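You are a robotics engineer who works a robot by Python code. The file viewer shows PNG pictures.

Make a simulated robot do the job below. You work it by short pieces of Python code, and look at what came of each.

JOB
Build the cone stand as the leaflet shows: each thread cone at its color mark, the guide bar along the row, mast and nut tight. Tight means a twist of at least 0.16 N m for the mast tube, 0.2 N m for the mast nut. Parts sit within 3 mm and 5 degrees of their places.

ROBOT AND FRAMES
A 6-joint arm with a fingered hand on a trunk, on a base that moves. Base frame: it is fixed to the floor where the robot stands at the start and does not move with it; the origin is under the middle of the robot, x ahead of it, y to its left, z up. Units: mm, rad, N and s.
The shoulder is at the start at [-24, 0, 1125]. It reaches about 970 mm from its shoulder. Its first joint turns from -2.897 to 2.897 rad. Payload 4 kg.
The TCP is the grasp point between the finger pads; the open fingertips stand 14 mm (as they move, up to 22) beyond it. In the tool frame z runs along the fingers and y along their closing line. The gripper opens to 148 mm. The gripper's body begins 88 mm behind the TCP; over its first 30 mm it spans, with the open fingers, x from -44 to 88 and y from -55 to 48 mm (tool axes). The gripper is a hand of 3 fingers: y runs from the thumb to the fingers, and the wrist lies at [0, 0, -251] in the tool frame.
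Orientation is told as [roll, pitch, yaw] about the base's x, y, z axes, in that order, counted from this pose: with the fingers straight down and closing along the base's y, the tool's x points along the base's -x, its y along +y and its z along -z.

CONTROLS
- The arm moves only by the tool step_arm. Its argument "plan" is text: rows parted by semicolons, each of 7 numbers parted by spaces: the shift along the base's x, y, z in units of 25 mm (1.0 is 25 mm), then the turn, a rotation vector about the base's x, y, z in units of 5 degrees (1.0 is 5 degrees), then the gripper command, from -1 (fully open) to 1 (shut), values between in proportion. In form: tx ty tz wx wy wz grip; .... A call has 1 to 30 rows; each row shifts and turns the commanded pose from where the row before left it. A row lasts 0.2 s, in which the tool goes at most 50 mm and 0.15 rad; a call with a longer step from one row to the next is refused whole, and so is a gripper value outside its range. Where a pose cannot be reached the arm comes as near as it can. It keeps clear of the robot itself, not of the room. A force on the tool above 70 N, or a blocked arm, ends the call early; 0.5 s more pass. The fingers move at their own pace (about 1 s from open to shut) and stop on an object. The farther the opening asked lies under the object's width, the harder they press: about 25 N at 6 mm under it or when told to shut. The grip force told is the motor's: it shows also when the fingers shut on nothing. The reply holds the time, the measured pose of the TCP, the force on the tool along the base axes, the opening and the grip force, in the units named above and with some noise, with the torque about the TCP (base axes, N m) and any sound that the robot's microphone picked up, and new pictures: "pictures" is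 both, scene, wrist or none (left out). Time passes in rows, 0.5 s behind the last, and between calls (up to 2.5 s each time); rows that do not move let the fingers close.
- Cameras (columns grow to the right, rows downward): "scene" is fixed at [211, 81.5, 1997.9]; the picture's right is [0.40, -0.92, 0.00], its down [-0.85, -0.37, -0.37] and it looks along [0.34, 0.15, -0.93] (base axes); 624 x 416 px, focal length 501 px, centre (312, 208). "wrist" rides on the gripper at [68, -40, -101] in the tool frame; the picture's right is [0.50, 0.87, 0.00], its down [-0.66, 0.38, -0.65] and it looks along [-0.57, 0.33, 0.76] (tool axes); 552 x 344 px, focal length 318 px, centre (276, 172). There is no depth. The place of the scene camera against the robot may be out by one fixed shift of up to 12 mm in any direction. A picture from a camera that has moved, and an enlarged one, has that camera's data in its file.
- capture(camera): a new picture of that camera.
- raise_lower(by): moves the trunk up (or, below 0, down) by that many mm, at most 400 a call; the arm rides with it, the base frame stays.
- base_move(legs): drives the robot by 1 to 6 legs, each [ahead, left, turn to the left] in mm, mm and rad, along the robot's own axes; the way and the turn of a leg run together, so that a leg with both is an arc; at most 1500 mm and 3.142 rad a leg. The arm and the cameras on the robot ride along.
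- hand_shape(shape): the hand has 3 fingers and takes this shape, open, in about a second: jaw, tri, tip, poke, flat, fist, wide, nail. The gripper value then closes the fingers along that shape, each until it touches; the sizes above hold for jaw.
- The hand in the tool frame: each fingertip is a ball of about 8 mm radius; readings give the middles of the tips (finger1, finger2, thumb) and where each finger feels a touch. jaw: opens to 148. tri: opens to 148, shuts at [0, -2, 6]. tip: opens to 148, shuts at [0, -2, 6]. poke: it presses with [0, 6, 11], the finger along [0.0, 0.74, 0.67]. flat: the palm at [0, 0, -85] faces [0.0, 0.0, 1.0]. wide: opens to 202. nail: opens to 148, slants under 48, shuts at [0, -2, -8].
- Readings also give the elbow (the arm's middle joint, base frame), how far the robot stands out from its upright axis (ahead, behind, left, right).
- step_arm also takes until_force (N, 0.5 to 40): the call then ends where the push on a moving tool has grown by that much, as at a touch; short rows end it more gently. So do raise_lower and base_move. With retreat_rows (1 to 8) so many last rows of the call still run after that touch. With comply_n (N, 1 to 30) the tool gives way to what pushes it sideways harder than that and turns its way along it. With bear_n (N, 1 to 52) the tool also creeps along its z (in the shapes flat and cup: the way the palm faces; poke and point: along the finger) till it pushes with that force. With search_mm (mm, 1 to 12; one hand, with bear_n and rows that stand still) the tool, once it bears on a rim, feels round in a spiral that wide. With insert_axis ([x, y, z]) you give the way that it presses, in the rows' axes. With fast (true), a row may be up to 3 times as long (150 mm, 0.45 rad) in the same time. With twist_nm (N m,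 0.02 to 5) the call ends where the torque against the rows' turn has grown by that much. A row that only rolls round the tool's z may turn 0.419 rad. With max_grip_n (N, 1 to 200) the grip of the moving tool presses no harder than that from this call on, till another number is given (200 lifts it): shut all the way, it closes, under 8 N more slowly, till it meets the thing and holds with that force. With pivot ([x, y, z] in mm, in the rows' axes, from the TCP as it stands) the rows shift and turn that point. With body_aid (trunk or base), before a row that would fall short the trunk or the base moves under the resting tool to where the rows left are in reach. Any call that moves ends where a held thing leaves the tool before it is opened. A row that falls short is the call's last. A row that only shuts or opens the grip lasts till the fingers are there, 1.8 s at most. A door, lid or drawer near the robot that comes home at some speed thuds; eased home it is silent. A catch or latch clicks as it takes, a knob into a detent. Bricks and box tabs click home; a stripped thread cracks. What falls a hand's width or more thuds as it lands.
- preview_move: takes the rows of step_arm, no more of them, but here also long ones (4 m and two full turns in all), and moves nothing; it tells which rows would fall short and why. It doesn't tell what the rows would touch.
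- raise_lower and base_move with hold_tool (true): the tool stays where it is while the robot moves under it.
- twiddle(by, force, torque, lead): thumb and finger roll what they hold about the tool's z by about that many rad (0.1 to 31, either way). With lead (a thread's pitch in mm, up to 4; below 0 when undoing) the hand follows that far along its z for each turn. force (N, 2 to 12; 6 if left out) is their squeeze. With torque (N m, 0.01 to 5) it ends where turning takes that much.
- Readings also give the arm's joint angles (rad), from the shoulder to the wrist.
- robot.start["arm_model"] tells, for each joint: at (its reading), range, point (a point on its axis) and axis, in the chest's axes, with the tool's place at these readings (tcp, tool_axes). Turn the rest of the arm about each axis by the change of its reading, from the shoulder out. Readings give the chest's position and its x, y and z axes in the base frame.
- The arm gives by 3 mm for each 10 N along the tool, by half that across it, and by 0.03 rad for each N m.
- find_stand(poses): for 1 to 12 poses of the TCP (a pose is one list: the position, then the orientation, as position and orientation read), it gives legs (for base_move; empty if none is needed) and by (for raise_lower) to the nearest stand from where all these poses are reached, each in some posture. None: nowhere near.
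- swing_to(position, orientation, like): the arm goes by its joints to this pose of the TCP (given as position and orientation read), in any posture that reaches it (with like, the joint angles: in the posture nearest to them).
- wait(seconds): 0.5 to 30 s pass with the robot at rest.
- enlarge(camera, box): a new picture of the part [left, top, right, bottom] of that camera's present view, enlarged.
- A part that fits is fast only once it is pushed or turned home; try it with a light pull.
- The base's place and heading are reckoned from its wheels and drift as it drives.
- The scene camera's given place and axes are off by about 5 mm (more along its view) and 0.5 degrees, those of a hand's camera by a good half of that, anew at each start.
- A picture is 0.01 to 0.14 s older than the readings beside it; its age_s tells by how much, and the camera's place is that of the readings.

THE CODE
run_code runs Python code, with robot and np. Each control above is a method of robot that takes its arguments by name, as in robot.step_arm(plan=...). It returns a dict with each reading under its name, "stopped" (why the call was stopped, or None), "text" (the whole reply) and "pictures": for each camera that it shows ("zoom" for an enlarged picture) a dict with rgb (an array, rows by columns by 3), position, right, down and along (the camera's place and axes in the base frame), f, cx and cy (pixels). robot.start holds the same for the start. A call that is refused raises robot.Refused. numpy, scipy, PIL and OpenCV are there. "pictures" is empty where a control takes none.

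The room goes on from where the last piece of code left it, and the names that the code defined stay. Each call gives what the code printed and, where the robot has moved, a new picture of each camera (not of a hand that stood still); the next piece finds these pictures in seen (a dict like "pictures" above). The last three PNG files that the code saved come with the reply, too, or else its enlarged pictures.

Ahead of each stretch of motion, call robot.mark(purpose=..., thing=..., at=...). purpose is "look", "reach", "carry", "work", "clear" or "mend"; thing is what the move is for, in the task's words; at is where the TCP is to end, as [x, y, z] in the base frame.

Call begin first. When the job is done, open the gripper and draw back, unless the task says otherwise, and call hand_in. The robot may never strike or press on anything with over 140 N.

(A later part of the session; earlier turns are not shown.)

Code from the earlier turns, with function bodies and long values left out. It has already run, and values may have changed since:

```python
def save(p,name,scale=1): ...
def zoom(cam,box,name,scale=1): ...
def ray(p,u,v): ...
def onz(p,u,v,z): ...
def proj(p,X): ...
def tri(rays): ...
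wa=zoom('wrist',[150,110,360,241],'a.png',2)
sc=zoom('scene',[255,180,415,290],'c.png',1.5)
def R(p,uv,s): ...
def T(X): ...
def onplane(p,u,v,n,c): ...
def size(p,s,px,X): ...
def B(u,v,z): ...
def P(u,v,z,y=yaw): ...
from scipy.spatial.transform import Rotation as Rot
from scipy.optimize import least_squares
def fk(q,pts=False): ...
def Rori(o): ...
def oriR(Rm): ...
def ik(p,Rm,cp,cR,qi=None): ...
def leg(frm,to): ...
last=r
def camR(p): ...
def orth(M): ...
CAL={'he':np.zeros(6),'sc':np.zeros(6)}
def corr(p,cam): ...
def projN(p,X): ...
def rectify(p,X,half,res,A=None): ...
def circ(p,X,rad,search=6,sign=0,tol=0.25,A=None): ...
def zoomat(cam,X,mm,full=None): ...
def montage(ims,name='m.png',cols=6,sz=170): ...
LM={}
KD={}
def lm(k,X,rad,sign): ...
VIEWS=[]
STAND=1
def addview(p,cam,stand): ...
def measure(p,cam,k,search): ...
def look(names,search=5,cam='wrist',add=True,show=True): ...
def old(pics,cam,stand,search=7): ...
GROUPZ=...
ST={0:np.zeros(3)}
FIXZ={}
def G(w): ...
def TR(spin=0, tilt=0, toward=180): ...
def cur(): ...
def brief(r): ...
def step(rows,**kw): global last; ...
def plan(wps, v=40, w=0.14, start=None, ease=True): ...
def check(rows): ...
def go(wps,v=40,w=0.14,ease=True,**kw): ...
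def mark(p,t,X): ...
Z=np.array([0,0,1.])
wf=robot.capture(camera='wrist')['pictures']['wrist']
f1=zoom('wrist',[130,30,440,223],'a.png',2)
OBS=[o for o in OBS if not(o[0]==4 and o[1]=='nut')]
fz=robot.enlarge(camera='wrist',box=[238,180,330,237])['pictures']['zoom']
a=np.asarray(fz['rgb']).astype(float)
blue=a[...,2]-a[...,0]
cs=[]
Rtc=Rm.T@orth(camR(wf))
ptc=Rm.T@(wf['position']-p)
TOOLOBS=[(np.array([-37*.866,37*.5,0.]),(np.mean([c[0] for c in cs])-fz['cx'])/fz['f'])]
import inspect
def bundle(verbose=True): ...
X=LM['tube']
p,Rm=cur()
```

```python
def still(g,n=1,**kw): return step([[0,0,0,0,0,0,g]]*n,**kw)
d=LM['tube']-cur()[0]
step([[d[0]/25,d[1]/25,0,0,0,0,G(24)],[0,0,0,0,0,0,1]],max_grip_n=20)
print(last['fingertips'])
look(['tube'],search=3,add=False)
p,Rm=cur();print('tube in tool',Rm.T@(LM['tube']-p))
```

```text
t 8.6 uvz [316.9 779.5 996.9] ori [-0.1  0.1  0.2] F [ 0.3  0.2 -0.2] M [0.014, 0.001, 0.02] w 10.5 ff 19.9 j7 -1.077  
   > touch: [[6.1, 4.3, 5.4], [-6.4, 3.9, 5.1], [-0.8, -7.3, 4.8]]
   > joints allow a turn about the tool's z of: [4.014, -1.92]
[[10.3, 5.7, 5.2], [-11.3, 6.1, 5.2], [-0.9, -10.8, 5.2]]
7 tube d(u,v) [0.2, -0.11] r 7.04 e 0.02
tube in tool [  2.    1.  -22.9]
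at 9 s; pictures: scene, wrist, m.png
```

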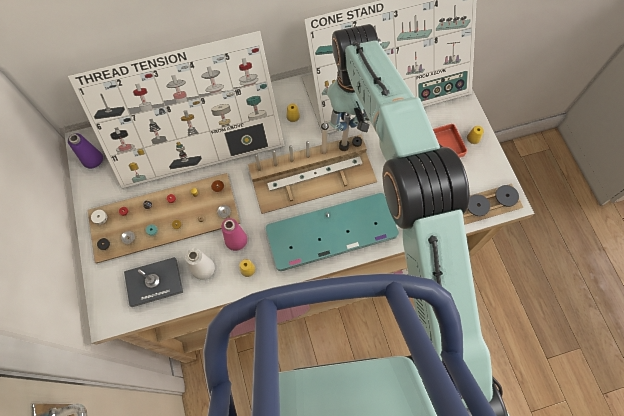

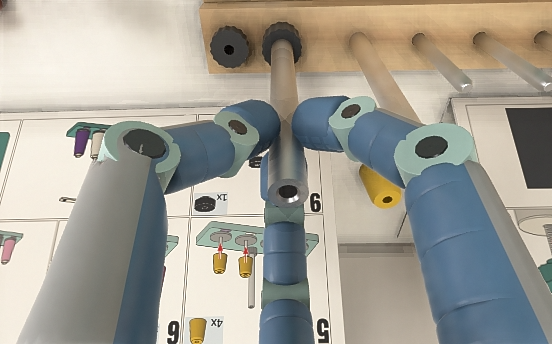

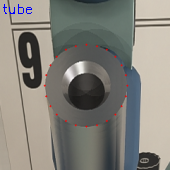

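```python
np.set_printoptions(precision=2,suppress=True,linewidth=160)
for i in range(6):
    r=robot.capture(camera='wrist');w_=r['pictures']['wrist']
    print([k for k in r.keys()] if i==0 else '',T(w_['position']),np.round(w_['along'],4).tolist(),r.get('position'),r.get('clock'))
print(r['text'])
p,Rm=cur();print(Rm.T@(w_['position']-p))
a,b=fk(np.array(last['joint angles']));cR=np.array(last['chest axes']).T;print(T(cR@a+last['chest position']))
```

```text
['stopped', 'text', 'taken', 'pictures'] [ 315.91  699.77 1097.7 ] [0.4988, 0.4222, -0.7568] None None
 [ 315.91  699.77 1097.7 ] [0.4988, 0.4222, -0.7568] None None
 [ 315.91  699.77 1097.7 ] [0.4988, 0.4222, -0.7568] None None
 [ 315.91  699.77 1097.7 ] [0.4988, 0.4222, -0.7568] None None
 [ 315.91  699.77 1097.7 ] [0.4988, 0.4222, -0.7568] None None
 [ 315.91  699.77 1097.7 ] [0.4988, 0.4222, -0.7568] None None
taken
[  69.87  -38.9  -100.62]
[317.45 778.03 996.08]
at 9 s; pictures: none, as the robot has not moved
```

```python
el=np.radians(49.1);az=np.radians(150)
al=np.array([np.cos(az)*np.cos(el),np.sin(az)*np.cos(el),np.sin(el)]);ri=np.array([.5,.8660254,0]);Rtc=np.array([ri,np.cross(al,ri),al]).T;ptc=np.array([68.4,-39.5,-101.])
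LOG=[]
def cur():
    w_=robot.capture(camera='wrist')['pictures']['wrist'];Rm=orth(camR(w_))@Rtc.T
    return np.array(w_['position'])-Rm@ptc,Rm
_brief=brief
def brief(r):
    p,Rm=cur();LOG.append((np.array(r['position'])-p,Rm));q=dict(r);q['position']=p;_brief(q)
print(np.degrees(Rot.from_matrix(cur()[1]@Rori(last['orientation']).T).as_rotvec()))
bundle(['tube','h0','h3'])
p,Rm=cur();print('tube in tool',Rm.T@(LM['tube']-p))
Xs=onz(corr(sc,'scene'),424/1.5,191/1.5,LM['h0'][2]+14);lm('stud',Xs,3.3,0);print(T(Xs))
Xs=LM['stud'];mark('carry','mast tube',Xs+120*Z)
go([(p+12*Z,None,None,8),(p+45*Z,None,None,20)],ease=False)
```

```text
[ 0.14  0.07 -0.02]
rms 0.03 worst [(4, 'tube', 0.06), (0, 'bc', 0.05), (3, 'h0', 0.05)] view noise 0.21
he [-3.22, 1.32, 1.72] [-0.05, -0.19, 0.09] sd [0.35, 2.19, 2.19] {0: [-6.707, 6.085, 0.017]}
tube [ 314.79  778.13 1020.66] [1.39 1.24 2.62]
h0 [118.32 555.31 870.14] [1.   2.09 2.67]
h3 [328.64 559.07 870.17] [0.83 1.44 2.67]
tube in tool [  0.79   0.36 -24.07]
[222.31 609.33 884.14]
t 9.8 uvz [ 317.06  778.09 1042.32] ori [ 0.11  0.06 -0.01] F [ 0.28 -0.76 -0.7 ] M [0.036, -0.004, 0.03] w 11.0 ff 20.0 j7 -1.079  
   > touch: [[5.9, 4.2, 5.2], [-6.1, 3.5, 5.2], [-0.4, -6.3, 5.5]]
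   > joints allow a turn about the tool's z of: [4.014, -1.92]
at 10 s; pictures: scene, wrist
```

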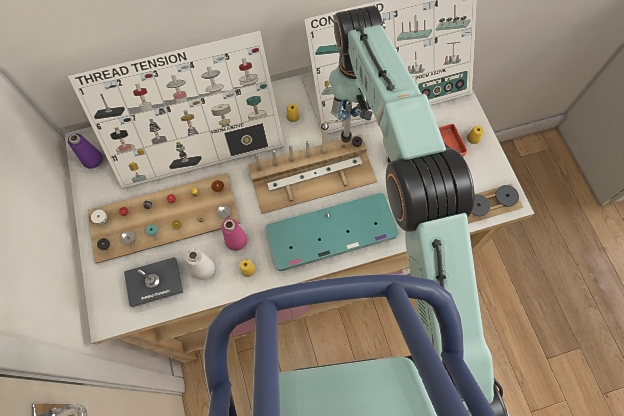

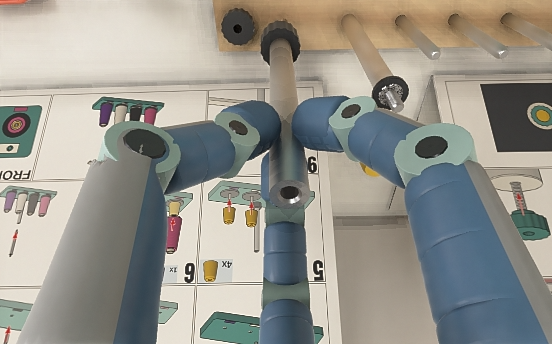

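```python
k1=zoom('wrist',[234,8,326,65],'a.png',2)
k2=zoom('wrist',[190,0,380,220],'b.png',2)
p,Rm=cur()
def toolcirc(Pt,rad,search=4,sign=0,tol=.25):
    p,Rm=cur();X=p+Rm@np.array(Pt,float);zp=zoomat('wrist',X,rad*1.5+search+1)
    Xc,r_,e,dbg=circ(corr(zp,'wrist'),X,rad,search,sign,tol,A=(-Rm[:,0],Rm[:,1]));return Rm.T@(Xc-p),r_,e,dbg
a=toolcirc([0,0,-24],7);print(a[:3])
b=toolcirc([0,0,104],13.2,6);print(b[:3])
montage([('top',a[3]),('knob',b[3])],sz=240)
```

```text
(array([  0.59,   0.86, -24.  ]), np.float64(7.039395269657557), 0.036776886794276695)
(array([  2.24,  -2.41, 104.  ]), np.float64(12.695132058878219), 0.11014126372591959)
at 10 s; pictures: a.png, b.png, m.png
```

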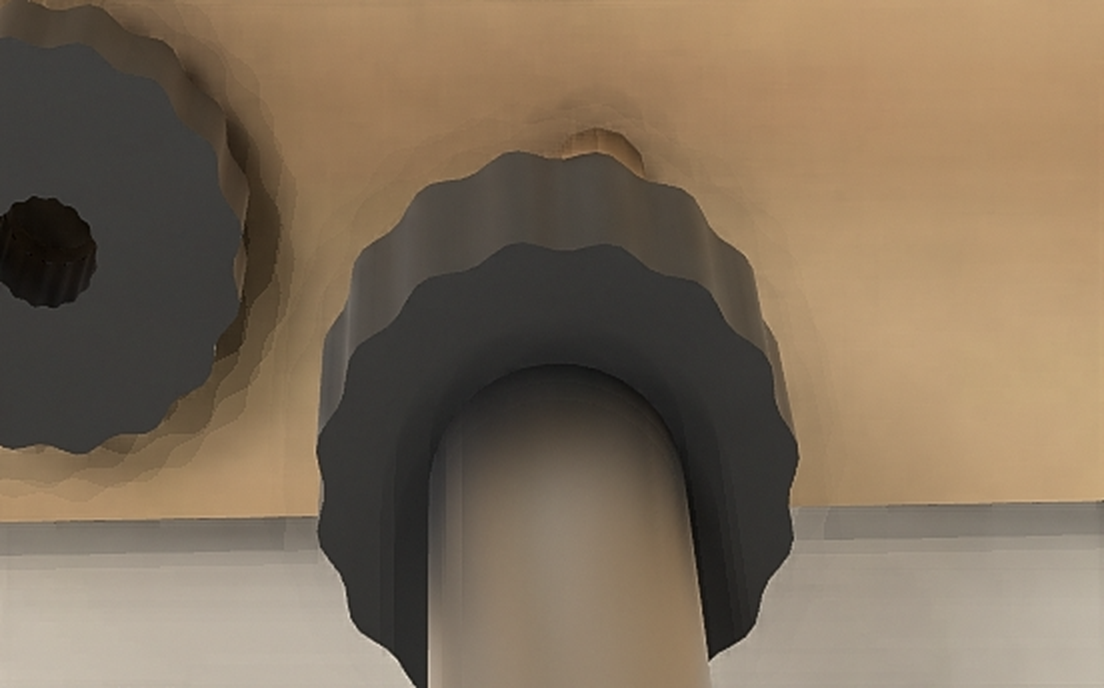

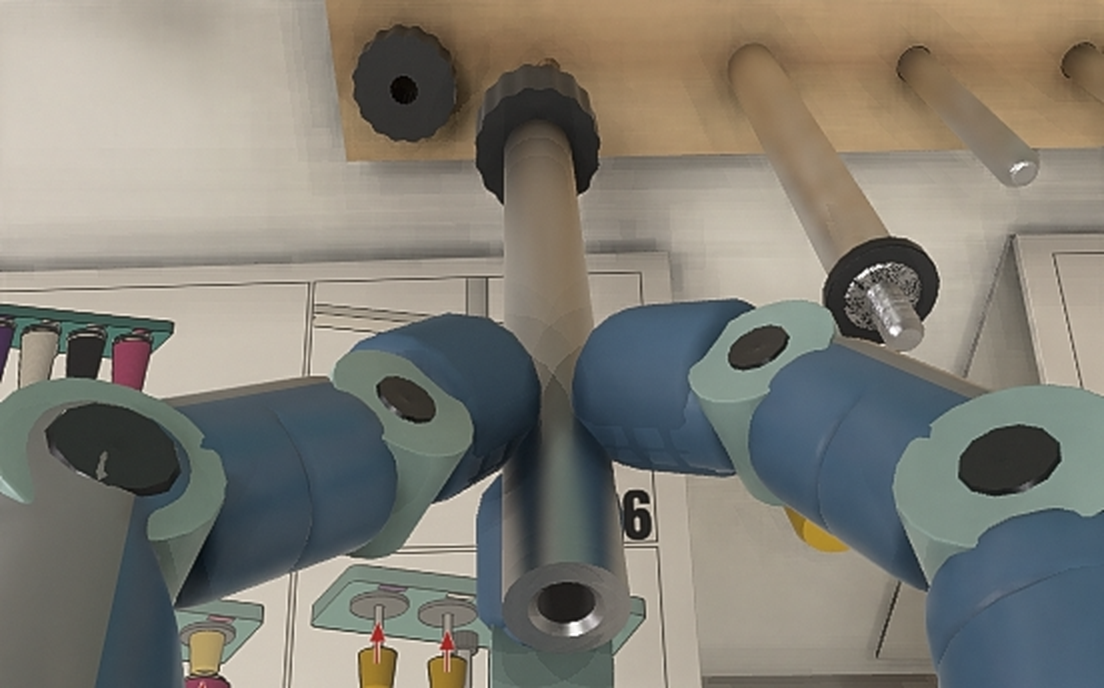

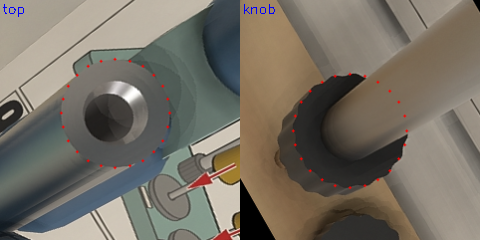

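```python
Xs=LM['stud'];p,Rm=cur()
go([(B(290,715,1056),TR(40)),(np.r_[Xs[:2],884+125+42],TR(112))],v=35)
print(last['joint angles'])
```

```text
t 13.2 uvz [ 219.6   609.15 1051.71] ori [  0.17  -0.17 112.06] F [ 0.24 -0.33 -1.  ] M [-0.015, 0.013, 0.0] w 11.3 ff 20.8 j7 -2.817  
   > touch: [[6.0, 3.7, 4.7], [-6.0, 5.4, 5.0], [-1.4, -5.8, 5.0]]
   > joints allow a turn about the tool's z of: [5.76, -0.175]
[-0.169, 0.243, 0.0, 1.778, -0.021, 0.991, -2.817]
at 13 s; pictures: scene, wrist
```

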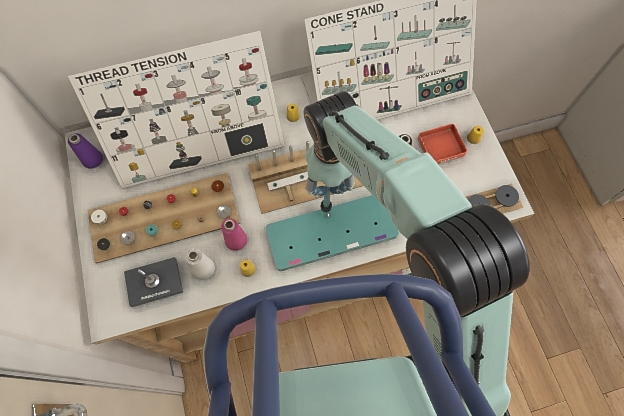

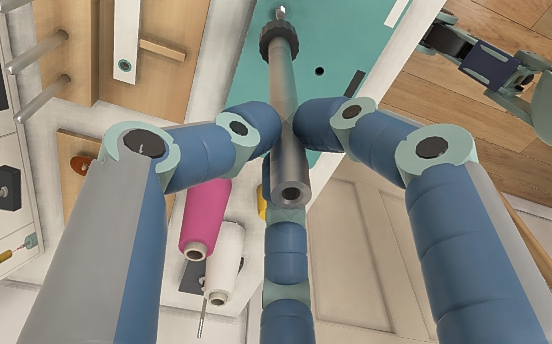

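```python
look(['h0','h1','b1','pink','white'],search=5)
k1=zoom('wrist',[234,0,326,57],'a.png',2)
k2=zoom('scene',[275,170,379,239],'b.png',2)
```

```text
8 h0 d(u,v) [-0.57, -3.26] r 3.73 e 0.06
8 h1 d(u,v) [1.88, 2.02] r 4.33 e 0.01
8 b1 d(u,v) [1.72, 1.73] r 6.10 e 0.04
8 pink d(u,v) [1.95, 1.72] r 8.25 e 0.01
8 white d(u,v) [2.07, 1.71] r 8.25 e 0.02
at 13 s; pictures: m.png, a.png, b.png
```

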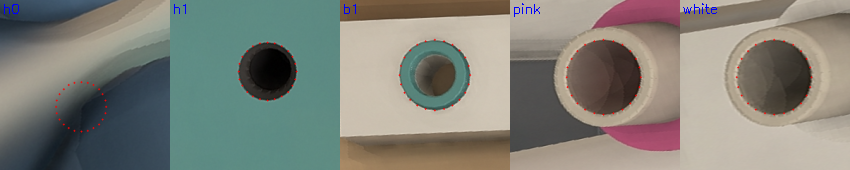

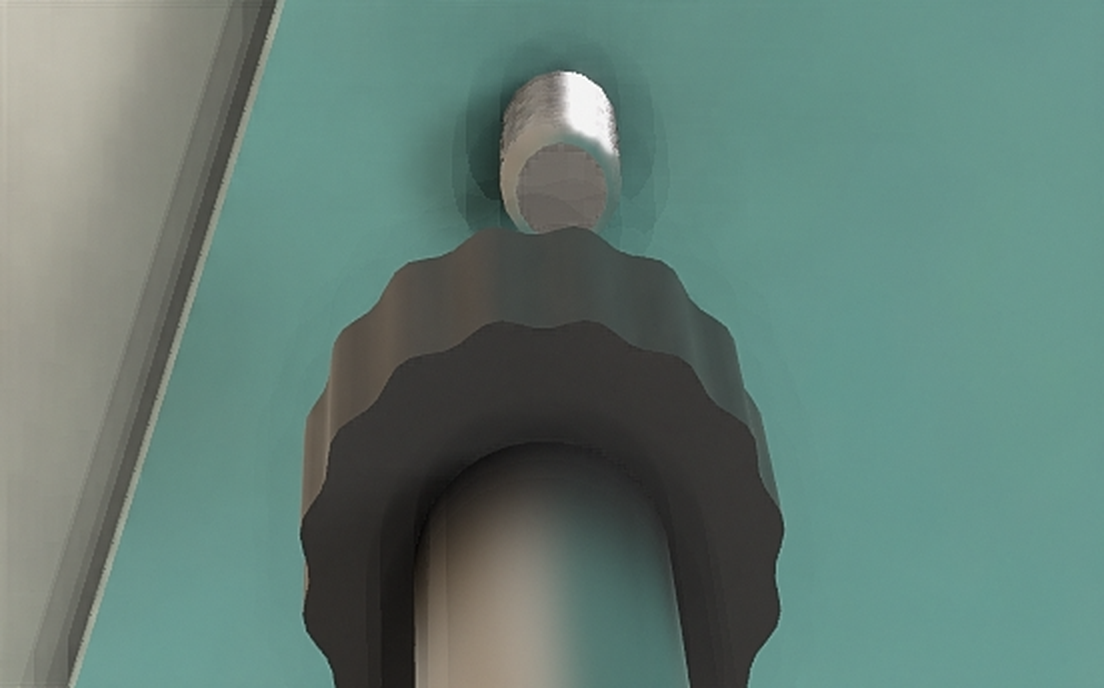

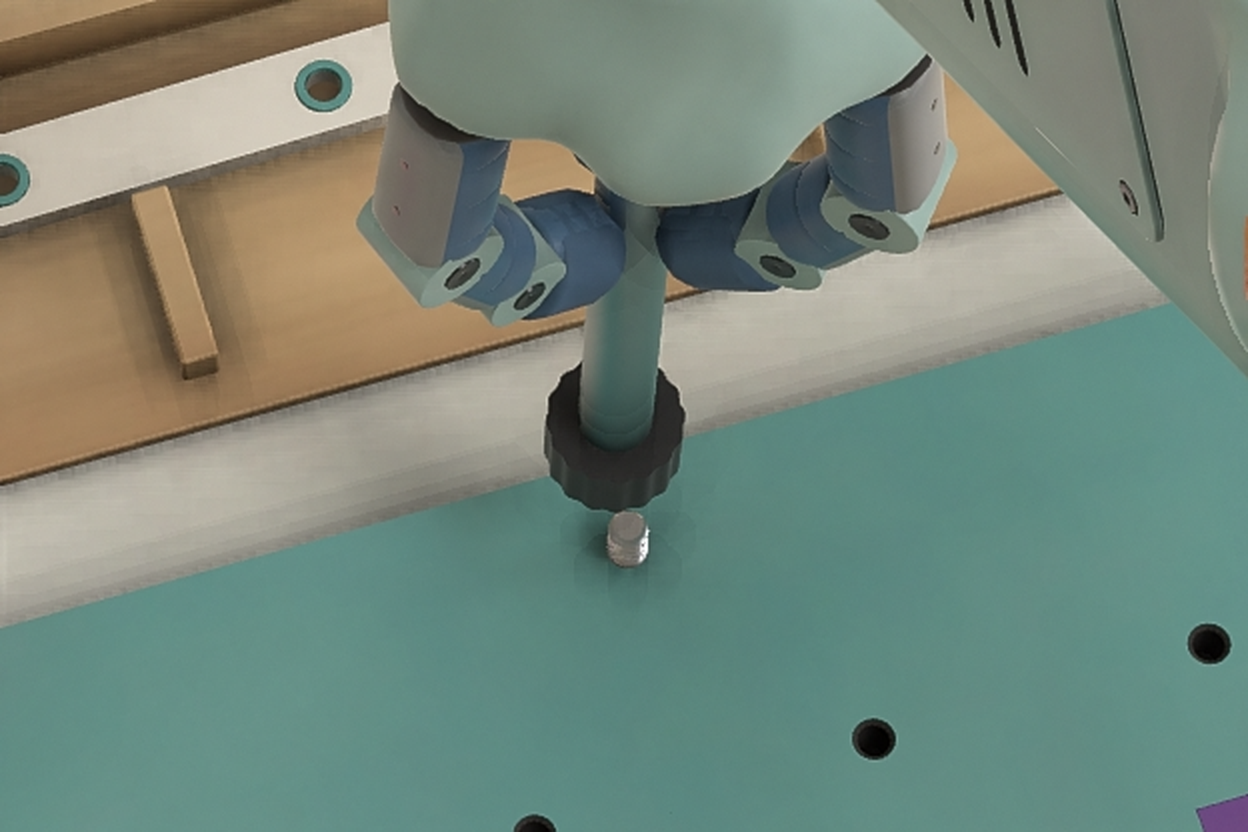

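```python
OBS=[o for o in OBS if not(o[0]==8 and o[1]=='h0')]
def addobs(vi,k,p,uv,s): OBS.append((vi,k,np.array([(uv[0]/s-p['cx'])/p['f'],(uv[1]/s-p['cy'])/p['f']])))
addobs(8,'stud',k1,(562,188),2);addobs(0,'stud',k2,(628,527),2);addobs(1,'stud',wa,(582,446),2)
bundle()
def fitcyl(items,rad,X0):
    # items: (picture, cam, scale, near-rim pixel, [silhouette pixels])
    def f(C):
        r=[]
        for p,cam,s,near,sil in items:
            pc=corr(p,cam)
            for nn in near:
                X=onz(pc,nn[0]/s,nn[1]/s,C[2]);r.append(np.linalg.norm((X-C)[:2])-rad)
            for uv in sil:
                o,d=ray(pc,uv[0]/s,uv[1]/s);n=np.cross(d,Z);n/=np.linalg.norm(n);r.append(abs((C-o)@n)-rad)
        return np.array(r)
    s=least_squares(f,X0);return s.x,s.fun
p,Rm=cur()
C,e=fitcyl([(k1,'wrist',2,[(547,442)],[(415,580),(677,580)]),(k2,'scene',2,[(616,450)],[(581,415),(655,420)])],7,p+Rm@[0,0,104])
print(T(C),e,'tool',Rm.T@(C-p),'stud-knob',T(LM['stud']-C))
print([ (Rm_.T@d).round(1).tolist() for d,Rm_ in LOG],[T(d).round(1).tolist() for d,Rm_ in LOG])
```

```text
rms 0.04 worst [(1, 'stud', 0.15), (0, 'stud', 0.13), (8, 'h1', 0.07)] view noise 0.21
he [-3.32, 3.22, 1.89] [-0.05, -0.3, 0.19] sd [0.2, 1.75, 2.02] {0: [-7.742, 7.257, 0.017]}
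b1 [121.76 728.93 860.76] [0.24 0.31 2.68]
b2 [191.92 731.6  860.76] [0.23 0.26 2.68]
b3 [262.05 734.26 860.75] [0.22 0.23 2.68]
b4 [332.21 736.95 860.75] [0.24 0.22 2.68]
bc [226.99 733.13 860.39] [0.24 0.25 2.68]
black [440.99 713.07 963.04] [0.3  0.26 2.67]
d0 [446.57 542.06 850.  ] [ 4.5   0.64 10.  ]
d1 [518.65 542.63 850.  ] [ 4.92  1.12 10.  ]
d2 [593.01 544.4  850.  ] [ 5.37  1.62 10.  ]
d3 [671.8  548.91 850.  ] [ 5.86  2.15 10.  ]
h0 [118.   557.15 870.79] [0.22 0.3  2.67]
h1 [188.21 558.26 870.75] [0.18 0.24 2.67]
h2 [258.36 559.34 870.79] [0.18 0.21 2.67]
h3 [328.58 560.48 870.8 ] [0.21 0.21 2.67]
nut [351.12 780.58 883.56] [0.27 0.24 2.68]
pink [ -2.97 615.75 963.03] [0.3  0.39 2.67]
purple [-311.02  928.33  963.04] [0.69 0.89 2.67]
stud [222.59 610.98 884.01] [0.16 0.21 2.67]
tube [ 315.1   779.63 1021.78] [0.31 0.27 2.69]
white [-92.22 568.11 963.05] [0.37 0.49 2.67]
y0 [  7.36 539.   892.75] [0.3  0.41 2.67]
y1 [423.5  637.6  892.76] [0.27 0.22 2.67]
y2 [653.41 722.85 892.75] [0.47 0.42 2.67]
y3 [217.16 915.4  892.72] [0.36 0.37 2.67]
[219.09 611.   944.3 ] [ 0.    0.04  0.05 -0.    0.02  0.01] tool [ -0.39  -1.95 107.4 ] stud-knob [  3.5   -0.02 -60.29]
[[-1.1, -1.0, 0.0], [1.1, -0.4, -0.2]] [[1.4, 0.5, -0.0], [1.1, 0.2, 0.2]]
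at 13 s; pictures: none, as the robot has not moved
```

```python
p,Rm=cur();a=toolcirc([0,0,-24],7);print('top',a[:3])
KN=Rm.T@(C-p)
d=LM['stud']-C;d[2]=0
go([(p+d-33*Z,)],v=15)
k1=zoom('wrist',[234,0,326,57],'a.png',1.5)
k2=zoom('scene',[275,170,379,239],'b.png',1.5)
p,Rm=cur();print('stud-knob',T(LM['stud']-(p+Rm@KN)))
```

```text
top (array([ -1.99,   2.66, -24.  ]), np.float64(7.1278014139527395), 0.05072833940765776)
t 14.2 uvz [ 224.23  610.27 1019.54] ori [  0.29  -0.23 111.83] F [ 0.13 -0.63 -0.3 ] M [-0.021, -0.009, -0.01] w 11.2 ff 20.4 j7 -2.822  
   > touch: [[5.8, 3.8, 5.4], [-5.4, 5.4, 5.0], [-1.2, -6.2, 4.8]]
   > joints allow a turn about the tool's z of: [5.76, -0.175]
stud-knob [ -1.12  -1.06 -28.13]
at 14 s; pictures: scene, wrist, a.png, b.png
```

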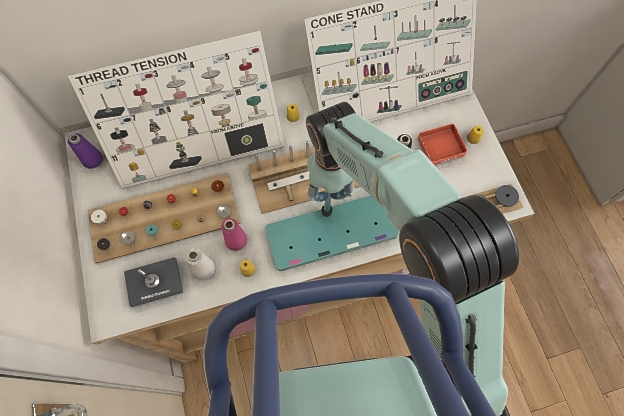

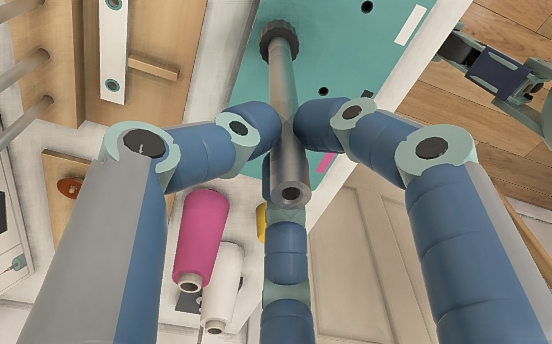

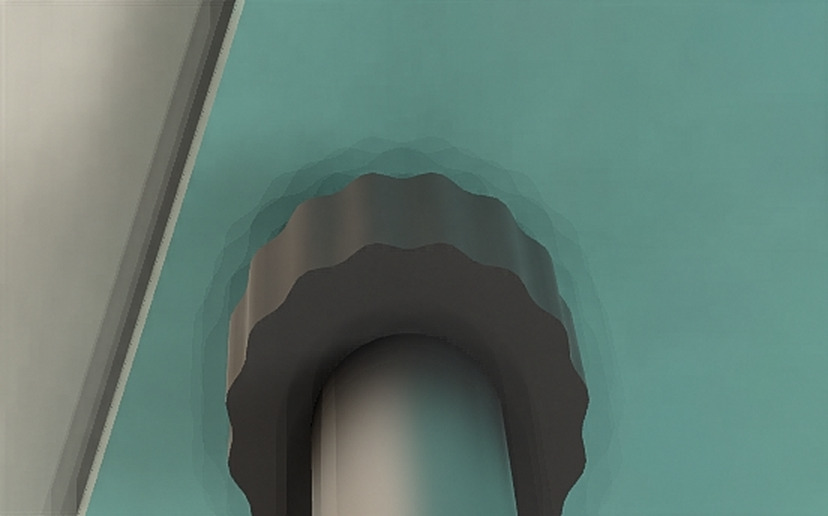

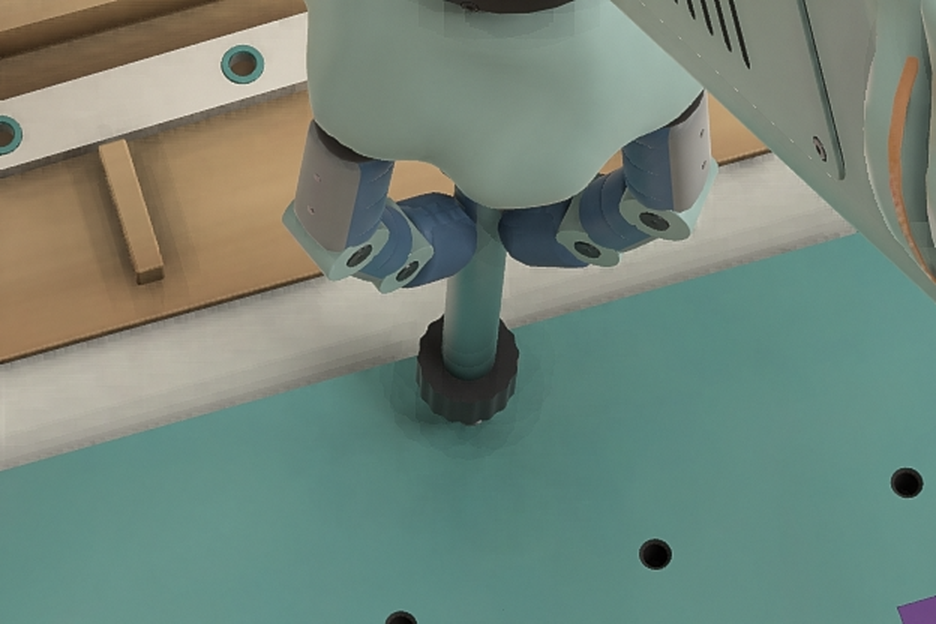

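```python
look(['h1','h2','b1','b2','pink','white'],search=3);bundle(['stud','h0','h3'])
p,Rm=cur()
C,e=fitcyl([(k1,'wrist',1.5,[(410,333)],[(311,435),(508,435)]),(k2,'scene',1.5,[(469,379)],[(443,352),(497,356)])],7,p+Rm@KN);print(T(C),e,Rm.T@(C-p))
d=LM['stud']-C;print(T(d));d[2]=0
mark('work','mast tube',p+d-14*Z)
rows=[list((d-4*Z)/25)+[0,0,0,1]]+[[0,0,-2.5/25,0,0,0,1]]*7
step(rows,until_force=3)
p,Rm=cur();print('stud-knob',T(LM['stud']-(p+Rm@KN)))
k1=zoom('wrist',[234,0,326,57],'a.png',1.5)
k2=zoom('scene',[275,170,379,239],'b.png',1.5)
```

```text
9 h1 d(u,v) [1.37, -0.9] r 4.36 e 0.01
9 h2 d(u,v) [1.73, -0.69] r 4.37 e 0.01
9 b1 d(u,v) [0.51, -0.17] r 6.17 e 0.05
b2 not in view
9 pink d(u,v) [-0.49, -1.25] r 8.32 e 0.02
9 white d(u,v) [-0.57, -1.7] r 8.31 e 0.02
rms 0.05 worst [(1, 'stud', 0.19), (0, 'stud', 0.09), (4, 'tube', 0.09)] view noise 1.36
he [-3.6, 3.53, 1.53] [-0.06, -0.31, 0.21] sd [0.21, 1.75, 2.02] {0: [-7.312, 7.54, 0.017]}
stud [222.96 611.03 885.11] [0.17 0.2  2.68]
h0 [118.54 557.26 871.88] [0.24 0.29 2.67]
h3 [328.85 560.6  871.89] [0.2  0.2  2.68]
[222.62 612.21 911.12] [ 0.29 -0.15  0.44 -0.24  0.33 -0.32] [ -1.49  -1.98 108.42]
[  0.34  -1.19 -26.01]
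t 16.3 uvz [ 223.68  610.35 1001.56] ori [  0.23  -0.23 111.83] F [ 0.07  2.42 -1.1 ] M [0.029, -0.012, -0.03] w 11.2 ff 19.8 j7 -2.824 STOP stopped in row 8: the force on the tool changed by as much as was asked; the commanded pose now lies on the row's line, as far along as the tool got
   > touch: [[5.8, 2.2, 5.3], [-5.4, 4.4, 5.1], [-0.2, -7.1, 4.7]]
   > joints allow a turn about the tool's z of: [5.76, -0.175]
stud-knob [-0.24 -0.93 -9.04]
at 16 s; pictures: scene, wrist, m.png, a.png, b.png
```

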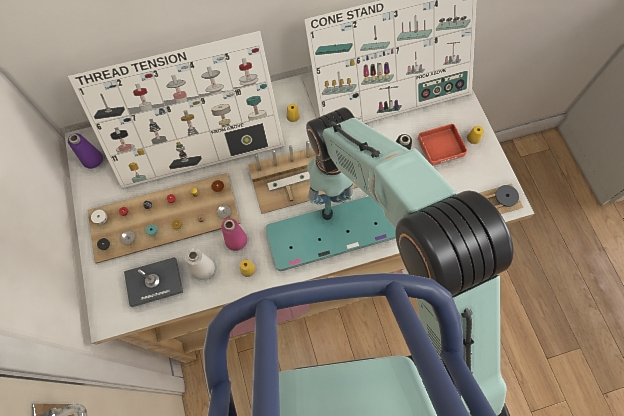

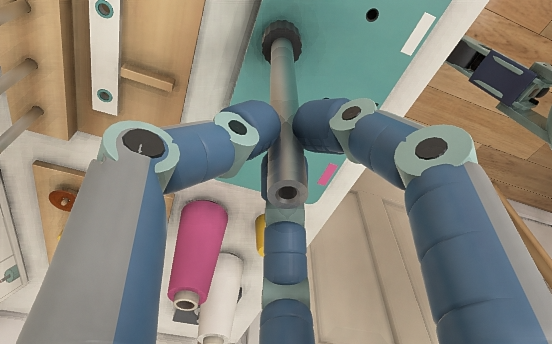

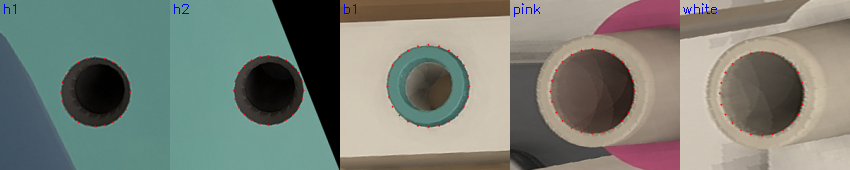

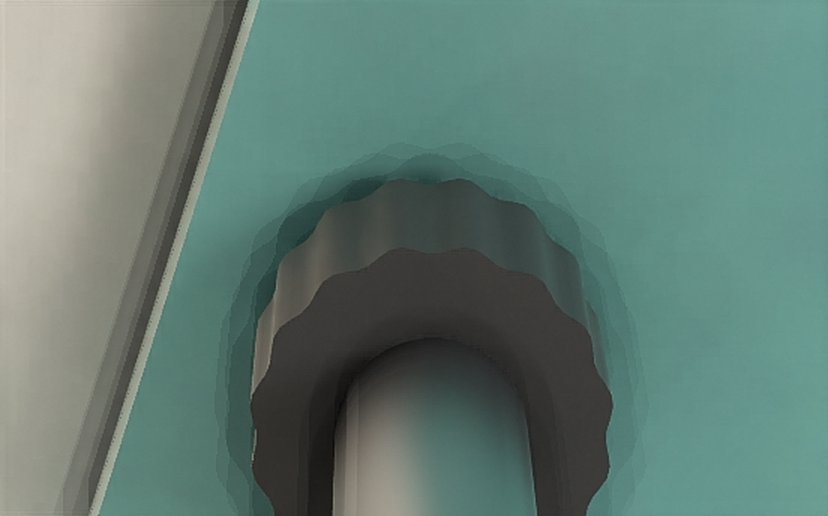

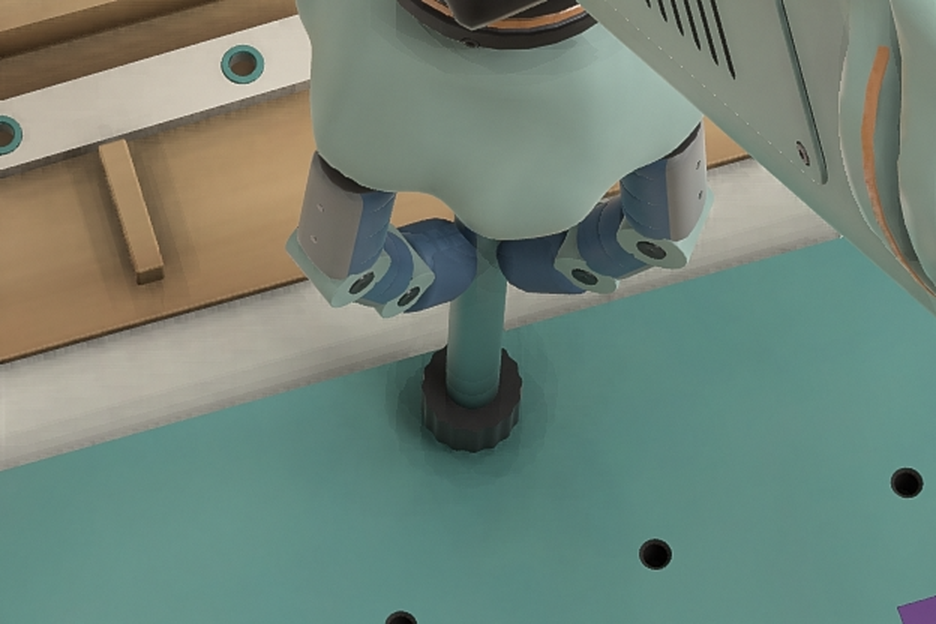

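```python
p0,Rm=cur()
def spinrows(total,per,g,dz=0,first=None):
    n=int(np.ceil(abs(total)/per));a=np.degrees(total/n)/5
    rows=[[0,0,dz/n/25,0,0,a,g] for i in range(n)]
    if first is not None: rows[0][:3]=list(np.array(rows[0][:3])+np.array(first)/25)
    return rows
step([list(B(-0.4,0.5,0)/25)+[0,0,0,1]],bear_n=3)
p1,_=cur()
r=step(spinrows(-5.6,0.3,1),bear_n=3,twist_nm=0.08)
p,Rm=cur();print(T(p1-p0),T(p-p1))
```

```text
t 16.7 uvz [ 223.67  610.39 1001.46] ori [  0.23  -0.23 111.83] F [0.7  2.55 0.4 ] M [0.014, 0.001, -0.06] w 11.2 ff 19.5 j7 -2.824  
   > touch: [[5.8, 2.4, 5.2], [-6.5, 4.0, 4.4], [-1.8, -6.5, 5.0]]
   > joints allow a turn about the tool's z of: [5.76, -0.175]
t 21.1 uvz [222.38 612.12 999.71] ori [ -0.06  -0.23 150.62] F [-1.49  2.42  2.1 ] M [0.004, 0.036, 0.04] w 10.3 ff 20.2 j7 2.784  
   > touch: [[6.2, 2.2, 4.8], [-6.0, 4.4, 4.9], [-0.2, -7.0, 5.6]]
   > joints allow a turn about the tool's z of: [0.175, -5.76]
[-0.01  0.04 -0.11] [-1.29  1.73 -1.74]
at 21 s; pictures: scene, wrist
```

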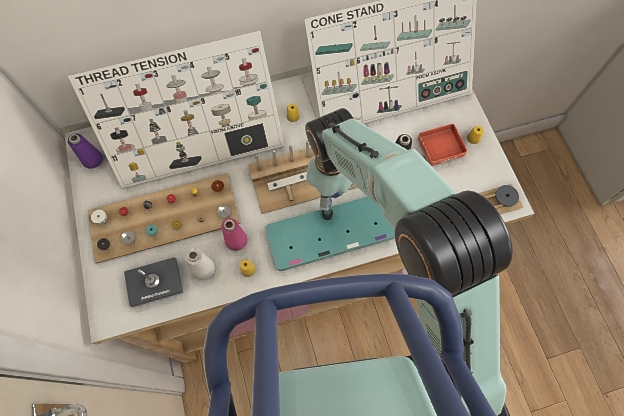

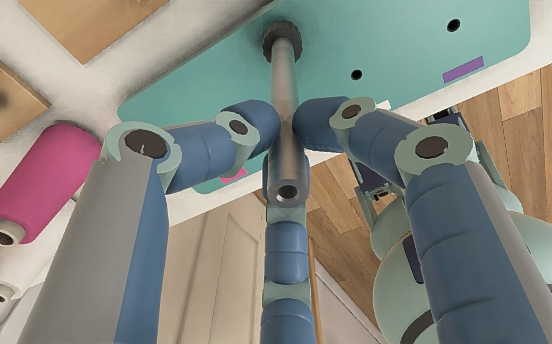

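```python
look(['h2','h3'],search=3,show=False)
src=inspect.getsource if False else None
VN=np.array([.4,.4,.4,.0012,.0012,.0012])
def bundle(verbose=True):
    names=sorted({o[1] for o in OBS});ni={k:i for i,k in enumerate(names)}
    sts=sorted({v['stand'] for v in VIEWS if v['stand'] not in(-1,STAND)})
    wv=sorted({o[0] for o in OBS if VIEWS[o[0]]['cam']=='wrist'});wi={v:i for i,v in enumerate(wv)}
    x0=np.r_[CAL['he'],CAL['sc'],np.concatenate([ST.get(s,np.zeros(3)) for s in sts]),np.concatenate([LM[k] for k in names]),np.concatenate([VIEWS[i].get('nz',np.zeros(6)) for i in wv])]
    o1=12+3*len(sts);o2=o1+3*len(names);ov=np.array([o[0] for o in OBS]);ol=np.array([ni[o[1]] for o in OBS]);on=np.array([o[2] for o in OBS])
    c0=B(235,620,0);z0=np.array([LM[k][2] for k in names]);vs=sorted(set(ov.tolist()));vix=np.array([vs.index(i) for i in ov])
    VP=np.array([VIEWS[i]['pos'] for i in vs]);VR=np.array([VIEWS[i]['R'] for i in vs]);isw=np.array([VIEWS[i]['cam']=='wrist' for i in vs])
    si=np.array([sts.index(VIEWS[i]['stand']) if VIEWS[i]['stand'] in sts else -1 for i in vs])
    def res(x,raw=False):
        Xs=x[o1:o2].reshape(-1,3);nz=x[o2:].reshape(-1,6);C=np.tile(x[6:12],(len(vs),1));C[isw]=x[:6]+nz
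        Ps=VP+np.einsum('nij,nj->ni',VR,C[:,:3]);Rs=VR@Rot.from_rotvec(C[:,3:]).as_matrix()
        S_=np.vstack([x[12:o1].reshape(-1,3),np.zeros(3)])[si];Zr=Rot.from_rotvec(S_*[0,0,1]).as_matrix()
        Ps=np.einsum('nij,nj->ni',Zr,Ps-c0)+c0+S_*[1,1,0];Rs=Zr@Rs
        q=np.einsum('ni,nij->nj',Xs[ol]-Ps[vix],Rs[vix]);e=(q[:,:2]/q[:,2:]-on)*q[:,2:]
        if raw: return e
        r=[(e/0.06).ravel(),x[:3]/3,x[3:6]/0.005,x[6:9]/30,x[9:12]/0.02,(nz/VN).ravel()]
        r+= [x[12:o1]/np.tile([30,30,.03],len(sts))]
        Rh=Rtc@Rot.from_rotvec(x[3:6]).as_matrix()
        for Pt,nx in TOOLOBS:
            q=(Pt-ptc-Rtc@x[:3])@Rh;r.append([(q[0]-nx*q[2])/0.3])
        for g in GROUPZ:
            z=np.array([Xs[ni[k],2] for k in g if k in ni])
            if len(z): r.append((z-z.mean())/0.1)
        for k,(z,s) in FIXZ.items():
            if k in ni: r.append([(Xs[ni[k],2]-z)/s])
        r.append((Xs[:,2]-z0)/20)
        return np.concatenate(r)
    s=least_squares(res,x0,loss='soft_l1',f_scale=2,x_scale='jac',max_nfev=30);x=s.x
    CAL['he']=x[:6];CAL['sc']=x[6:12]
    for i,t in enumerate(sts): ST[t]=x[12+3*i:15+3*i]
    for k in names: LM[k]=x[o1+3*ni[k]:][:3].copy()
    for i in wv: VIEWS[i]['nz']=x[o2+6*wi[i]:][:6].copy()
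    e=np.linalg.norm(res(x,True),axis=1);sd=np.sqrt(np.diag(np.linalg.pinv(s.jac.T@s.jac)))
    print('rms %.2f'%np.sqrt((e**2).mean()),'worst',[(OBS[i][0],OBS[i][1],round(float(e[i]),2)) for i in np.argsort(-e)[:3]])
    print('he',x[:3].round(2).tolist(),np.degrees(x[3:6]).round(2).tolist(),'sd',sd[:3].round(2).tolist(),{t:ST[t].round(3).tolist() for t in sts})
    if verbose:
        for k in (names if verbose is True else verbose): print(k,T(LM[k]),sd[o1+3*ni[k]:][:3])
bundle(['stud','h0','h3'])
for i,v in enumerate(VIEWS):
    if 'nz' in v: print(i,T(v['R']@v['nz'][:3]),np.degrees(T(v['R']@v['nz'][3:])))
k2=zoom('scene',[302,198,354,233],'b.png',1)
p,Rm=cur();a=toolcirc([0,0,-25],7);print('top',a[:3])
```

```text
10 h2 d(u,v) [-1.3, 1.31] r 4.34 e 0.01
10 h3 d(u,v) [-1.47, 1.22] r 4.33 e 0.01
rms 0.03 worst [(1, 'stud', 0.17), (0, 'stud', 0.11), (3, 'h0', 0.05)]
he [-3.3, 3.62, 1.7] [-0.08, -0.27, 0.2] sd [0.25, 1.77, 2.04] {0: [-8.05, 6.791, 0.017]}
stud [222.52 611.01 884.65] [0.25 0.3  2.71]
h0 [117.98 557.15 871.38] [0.38 0.44 2.71]
h3 [328.55 560.58 871.39] [0.3  0.32 2.71]
1 [-0.    0.   -0.26] [ 0.01 -0.01  0.  ]
3 [ 0.35 -0.16  0.42] [-0.   -0.03  0.03]
4 [ 0.29 -0.2  -0.05] [-0.02 -0.01  0.01]
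5 [ 0.06 -0.02  0.  ] [-0.   -0.01 -0.  ]
6 [-0.3   0.04  0.06] [0.   0.01 0.01]
8 [-0.04  0.15  0.27] [ 0.05 -0.01 -0.  ]
9 [-1.29  0.57 -1.18] [ 0.    0.05 -0.12]
10 [ 0.37 -0.31  0.2 ] [-0.05 -0.04  0.03]
top (array([  3.19,  -2.49, -25.  ]), np.float64(7.967711225612594), 0.07942615057304797)
at 21 s; pictures: b.png
```

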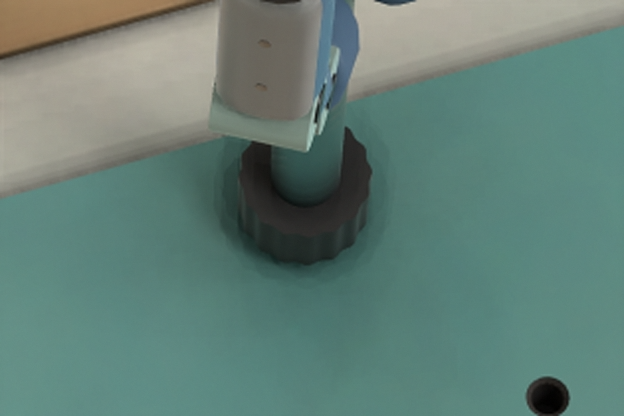

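```python
print([T(d).round(1).tolist() for d,Rm_ in LOG])
def knobz(show=None):
    k=robot.enlarge(camera='scene',box=[302,198,354,233])['pictures']['zoom'];return k
rows=[[0,0,0,0,0,0,G(26)]]+spinrows(5.6,0.41,G(26))
step(rows)
step([[0,0,0,0,0,0,1]],max_grip_n=25)
p1,_=cur()
r=step(spinrows(-5.6,0.3,1),bear_n=2,twist_nm=0.1)
p,Rm=cur();print(T(p-p1))
k2=zoom('scene',[302,198,354,233],'b.png',1)
```

```text
[[1.4, 0.5, -0.0], [1.1, 0.2, 0.2], [-0.0, 0.6, -2.1], [0.6, 1.6, -0.9], [0.5, 1.6, -0.9], [1.1, -0.8, -0.6]]
t 25.6 uvz [ 223.26  610.26 1000.51] ori [  0.23  -0.23 111.95] F [-0.42 -0.04  0.4 ] M [-0.008, 0.006, 0.01] w 28.0 ff 0.0 j7 -2.827  
   > joints allow a turn about the tool's z of: [5.76, -0.175]
t 27.6 uvz [224.01 611.5  998.26] ori [  0.29  -0.23 111.72] F [-0.01  2.48  0.1 ] M [-0.006, -0.008, 0.05] w 10.8 ff 25.4 j7 -2.822  
   > mean force: [0.34, 0.43, 0.01]
   > touch: [[4.4, 3.6, 4.4], [-6.5, 4.0, 4.8], [-0.4, -7.1, 4.8]]
   > joints allow a turn about the tool's z of: [5.76, -0.175]
t 31.9 uvz [223.93 609.86 997.88] ori [ -0.17  -0.29 150.74] F [0.98 3.35 2.2 ] M [0.009, -0.021, -0.01] w 11.5 ff 25.2 j7 2.779  
   > touch: [[5.4, 3.0, 5.0], [-6.0, 3.4, 4.7], [-0.3, -7.5, 5.4]]
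   > joints allow a turn about the tool's z of: [0.175, -5.76]
[-0.08 -1.64 -0.38]
at 32 s; pictures: scene, wrist, b.png
```

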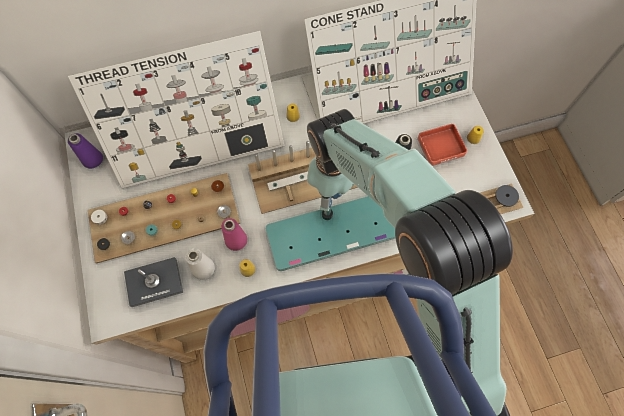

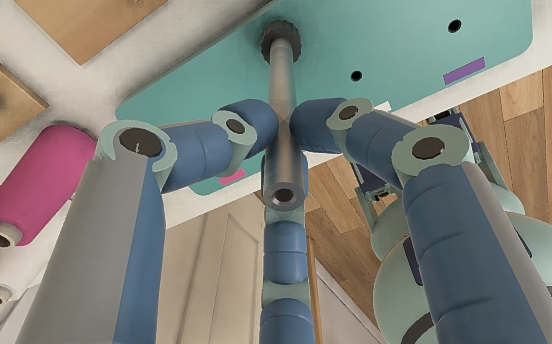

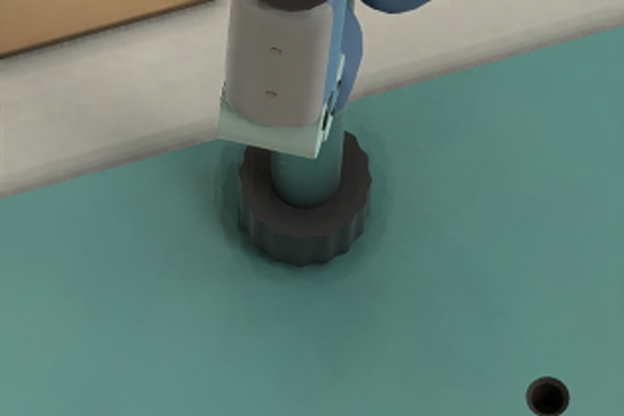

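```python
def rimz(p,cam,uv,s,Xax,rad):
    pc=corr(p,cam);o,d=ray(pc,uv[0]/s,uv[1]/s);dh=np.linalg.norm(d[:2]);t=((Xax-o)[:2]@d[:2]/dh-rad)/dh;return (o+t*d)[2]
print('knob bottom',rimz(k2,'scene',(305,266),1,LM['stud'],13.0),'junction',rimz(k2,'scene',(306,209),1,LM['stud'],7),'plate',LM['h0'][2])
rows=[[0,0,0,0,0,0,G(26)]]+spinrows(5.6,0.41,G(26),first=B(0,0.8,0))+[[0,0,0,0,0,0,1]]
step(rows)
r=step(spinrows(-5.6,0.3,1),bear_n=2,twist_nm=0.1)
k2=zoom('scene',[302,198,354,233],'b.png',1)
```

```text
knob bottom 874.314059157955 junction 890.593291539097 plate 871.3769047227557
t 37.0 uvz [224.23 610.37 995.23] ori [  0.11  -0.4  111.95] F [-1.44  1.08 -0.3 ] M [0.013, 0.015, 0.0] w 7.7 ff 17.7 j7 -2.829  
   > touch: [[6.2, 3.8, 6.4], [-7.5, 4.2, 6.7], [-0.6, -7.7, 5.4]]
   > joints allow a turn about the tool's z of: [5.76, -0.175]
t 41.2 uvz [222.65 611.35 994.39] ori [  0.    -0.63 150.85] F [-1.01  1.76  2.3 ] M [0.005, 0.022, 0.02] w 8.2 ff 25.1 j7 2.775  
   > touch: [[6.3, 4.0, 5.1], [-5.7, 3.3, 6.1], [0.3, -6.3, 4.8]]
   > joints allow a turn about the tool's z of: [0.175, -5.76]
at 41 s; pictures: scene, wrist, b.png
```

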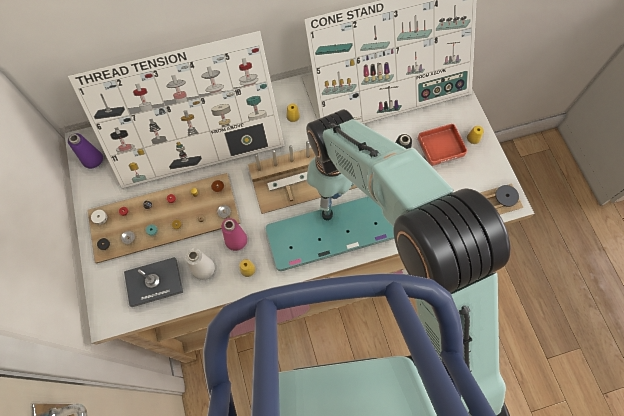

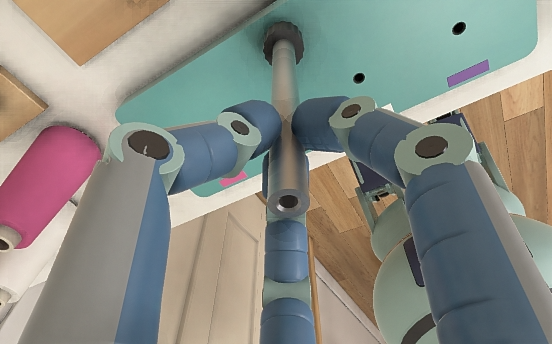

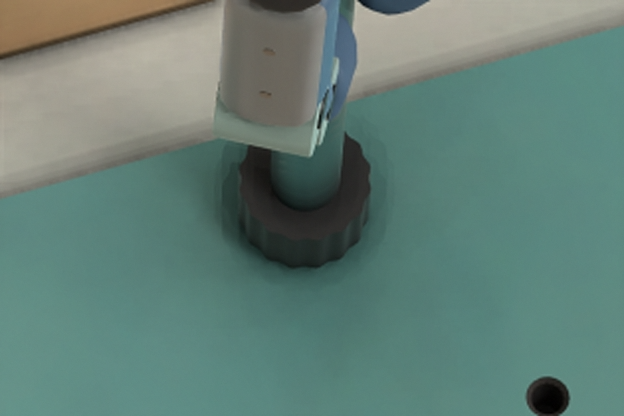

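```python
rows=[[0,0,0,0,0,0,G(26)]]+spinrows(5.6,0.41,G(26),first=B(-0.3,0.3,2))+[[0,0,0,0,0,0,1]]
step(rows)
r=step(spinrows(-5.6,0.3,1),bear_n=2,twist_nm=0.1)
k2=zoom('scene',[302,198,354,233],'b.png',1)
```

```text
Traceback (most recent call last):
  File "code30", line 3, in <module>
    step(rows)
    ~~~~^^^^^^
  File "code13", line 19, in step
    r=robot.step_arm(plan='; '.join(' '.join('%.4f'%a for a in row) for row in rows),**kw);last=r;GR['g']=rows[-1][6];brief(r);return r
Refused: row 2 steps farther than a row can; nothing moved
at 41 s; pictures: scene, wrist
```

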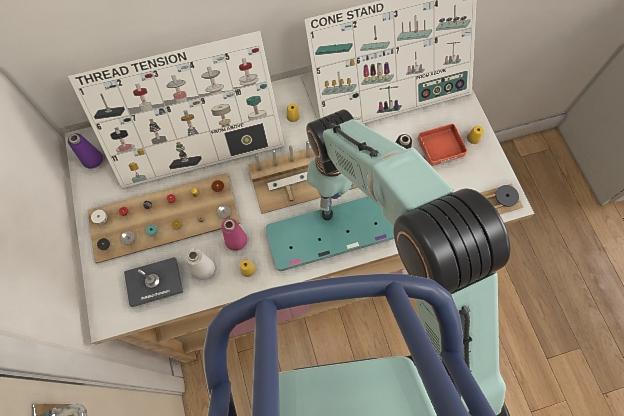

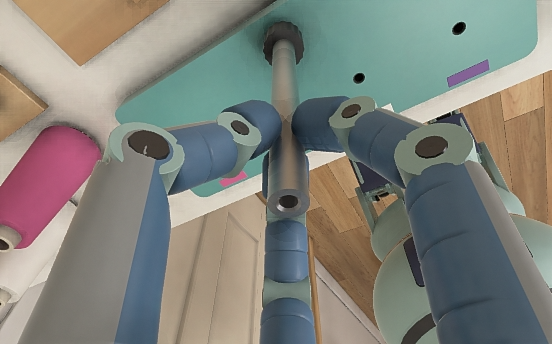

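```python
def spinrows(total,per,g,shift=(0,0,0)):
    n=int(np.ceil(abs(total)/per));a=np.degrees(total/n)/5
    return [list(np.array(shift,float)/n/25)+[0,0,a,g] for i in range(n)]
rows=[[0,0,0,0,0,0,G(26)]]+spinrows(5.6,0.41,G(26),B(-0.3,0.3,2))+[[0,0,0,0,0,0,1]]
step(rows)
r=step(spinrows(-5.6,0.3,1),bear_n=2,twist_nm=0.1)
k2=zoom('scene',[302,198,354,233],'b.png',1)
```

```text
t 46.6 uvz [223.24 611.33 994.62] ori [  0.23  -0.29 111.77] F [ 0.45  1.32 -0.3 ] M [0.037, -0.018, -0.01] w 9.9 ff 17.5 j7 -2.826  
   > touch: [[5.3, 4.6, 5.3], [-6.2, 4.8, 5.1], [-1.1, -6.1, 5.2]]
   > joints allow a turn about the tool's z of: [5.76, -0.175]
t 50.9 uvz [223.46 612.32 991.34] ori [  0.    -0.63 150.79] F [-0.29  1.68  3.2 ] M [-0.024, 0.033, 0.05] w 9.4 ff 21.6 j7 2.772  
   > touch: [[6.4, 3.4, 5.2], [-7.7, 3.7, 6.2], [0.0, -6.1, 4.7]]
   > joints allow a turn about the tool's z of: [0.175, -5.76]
at 51 s; pictures: scene, wrist, b.png
```

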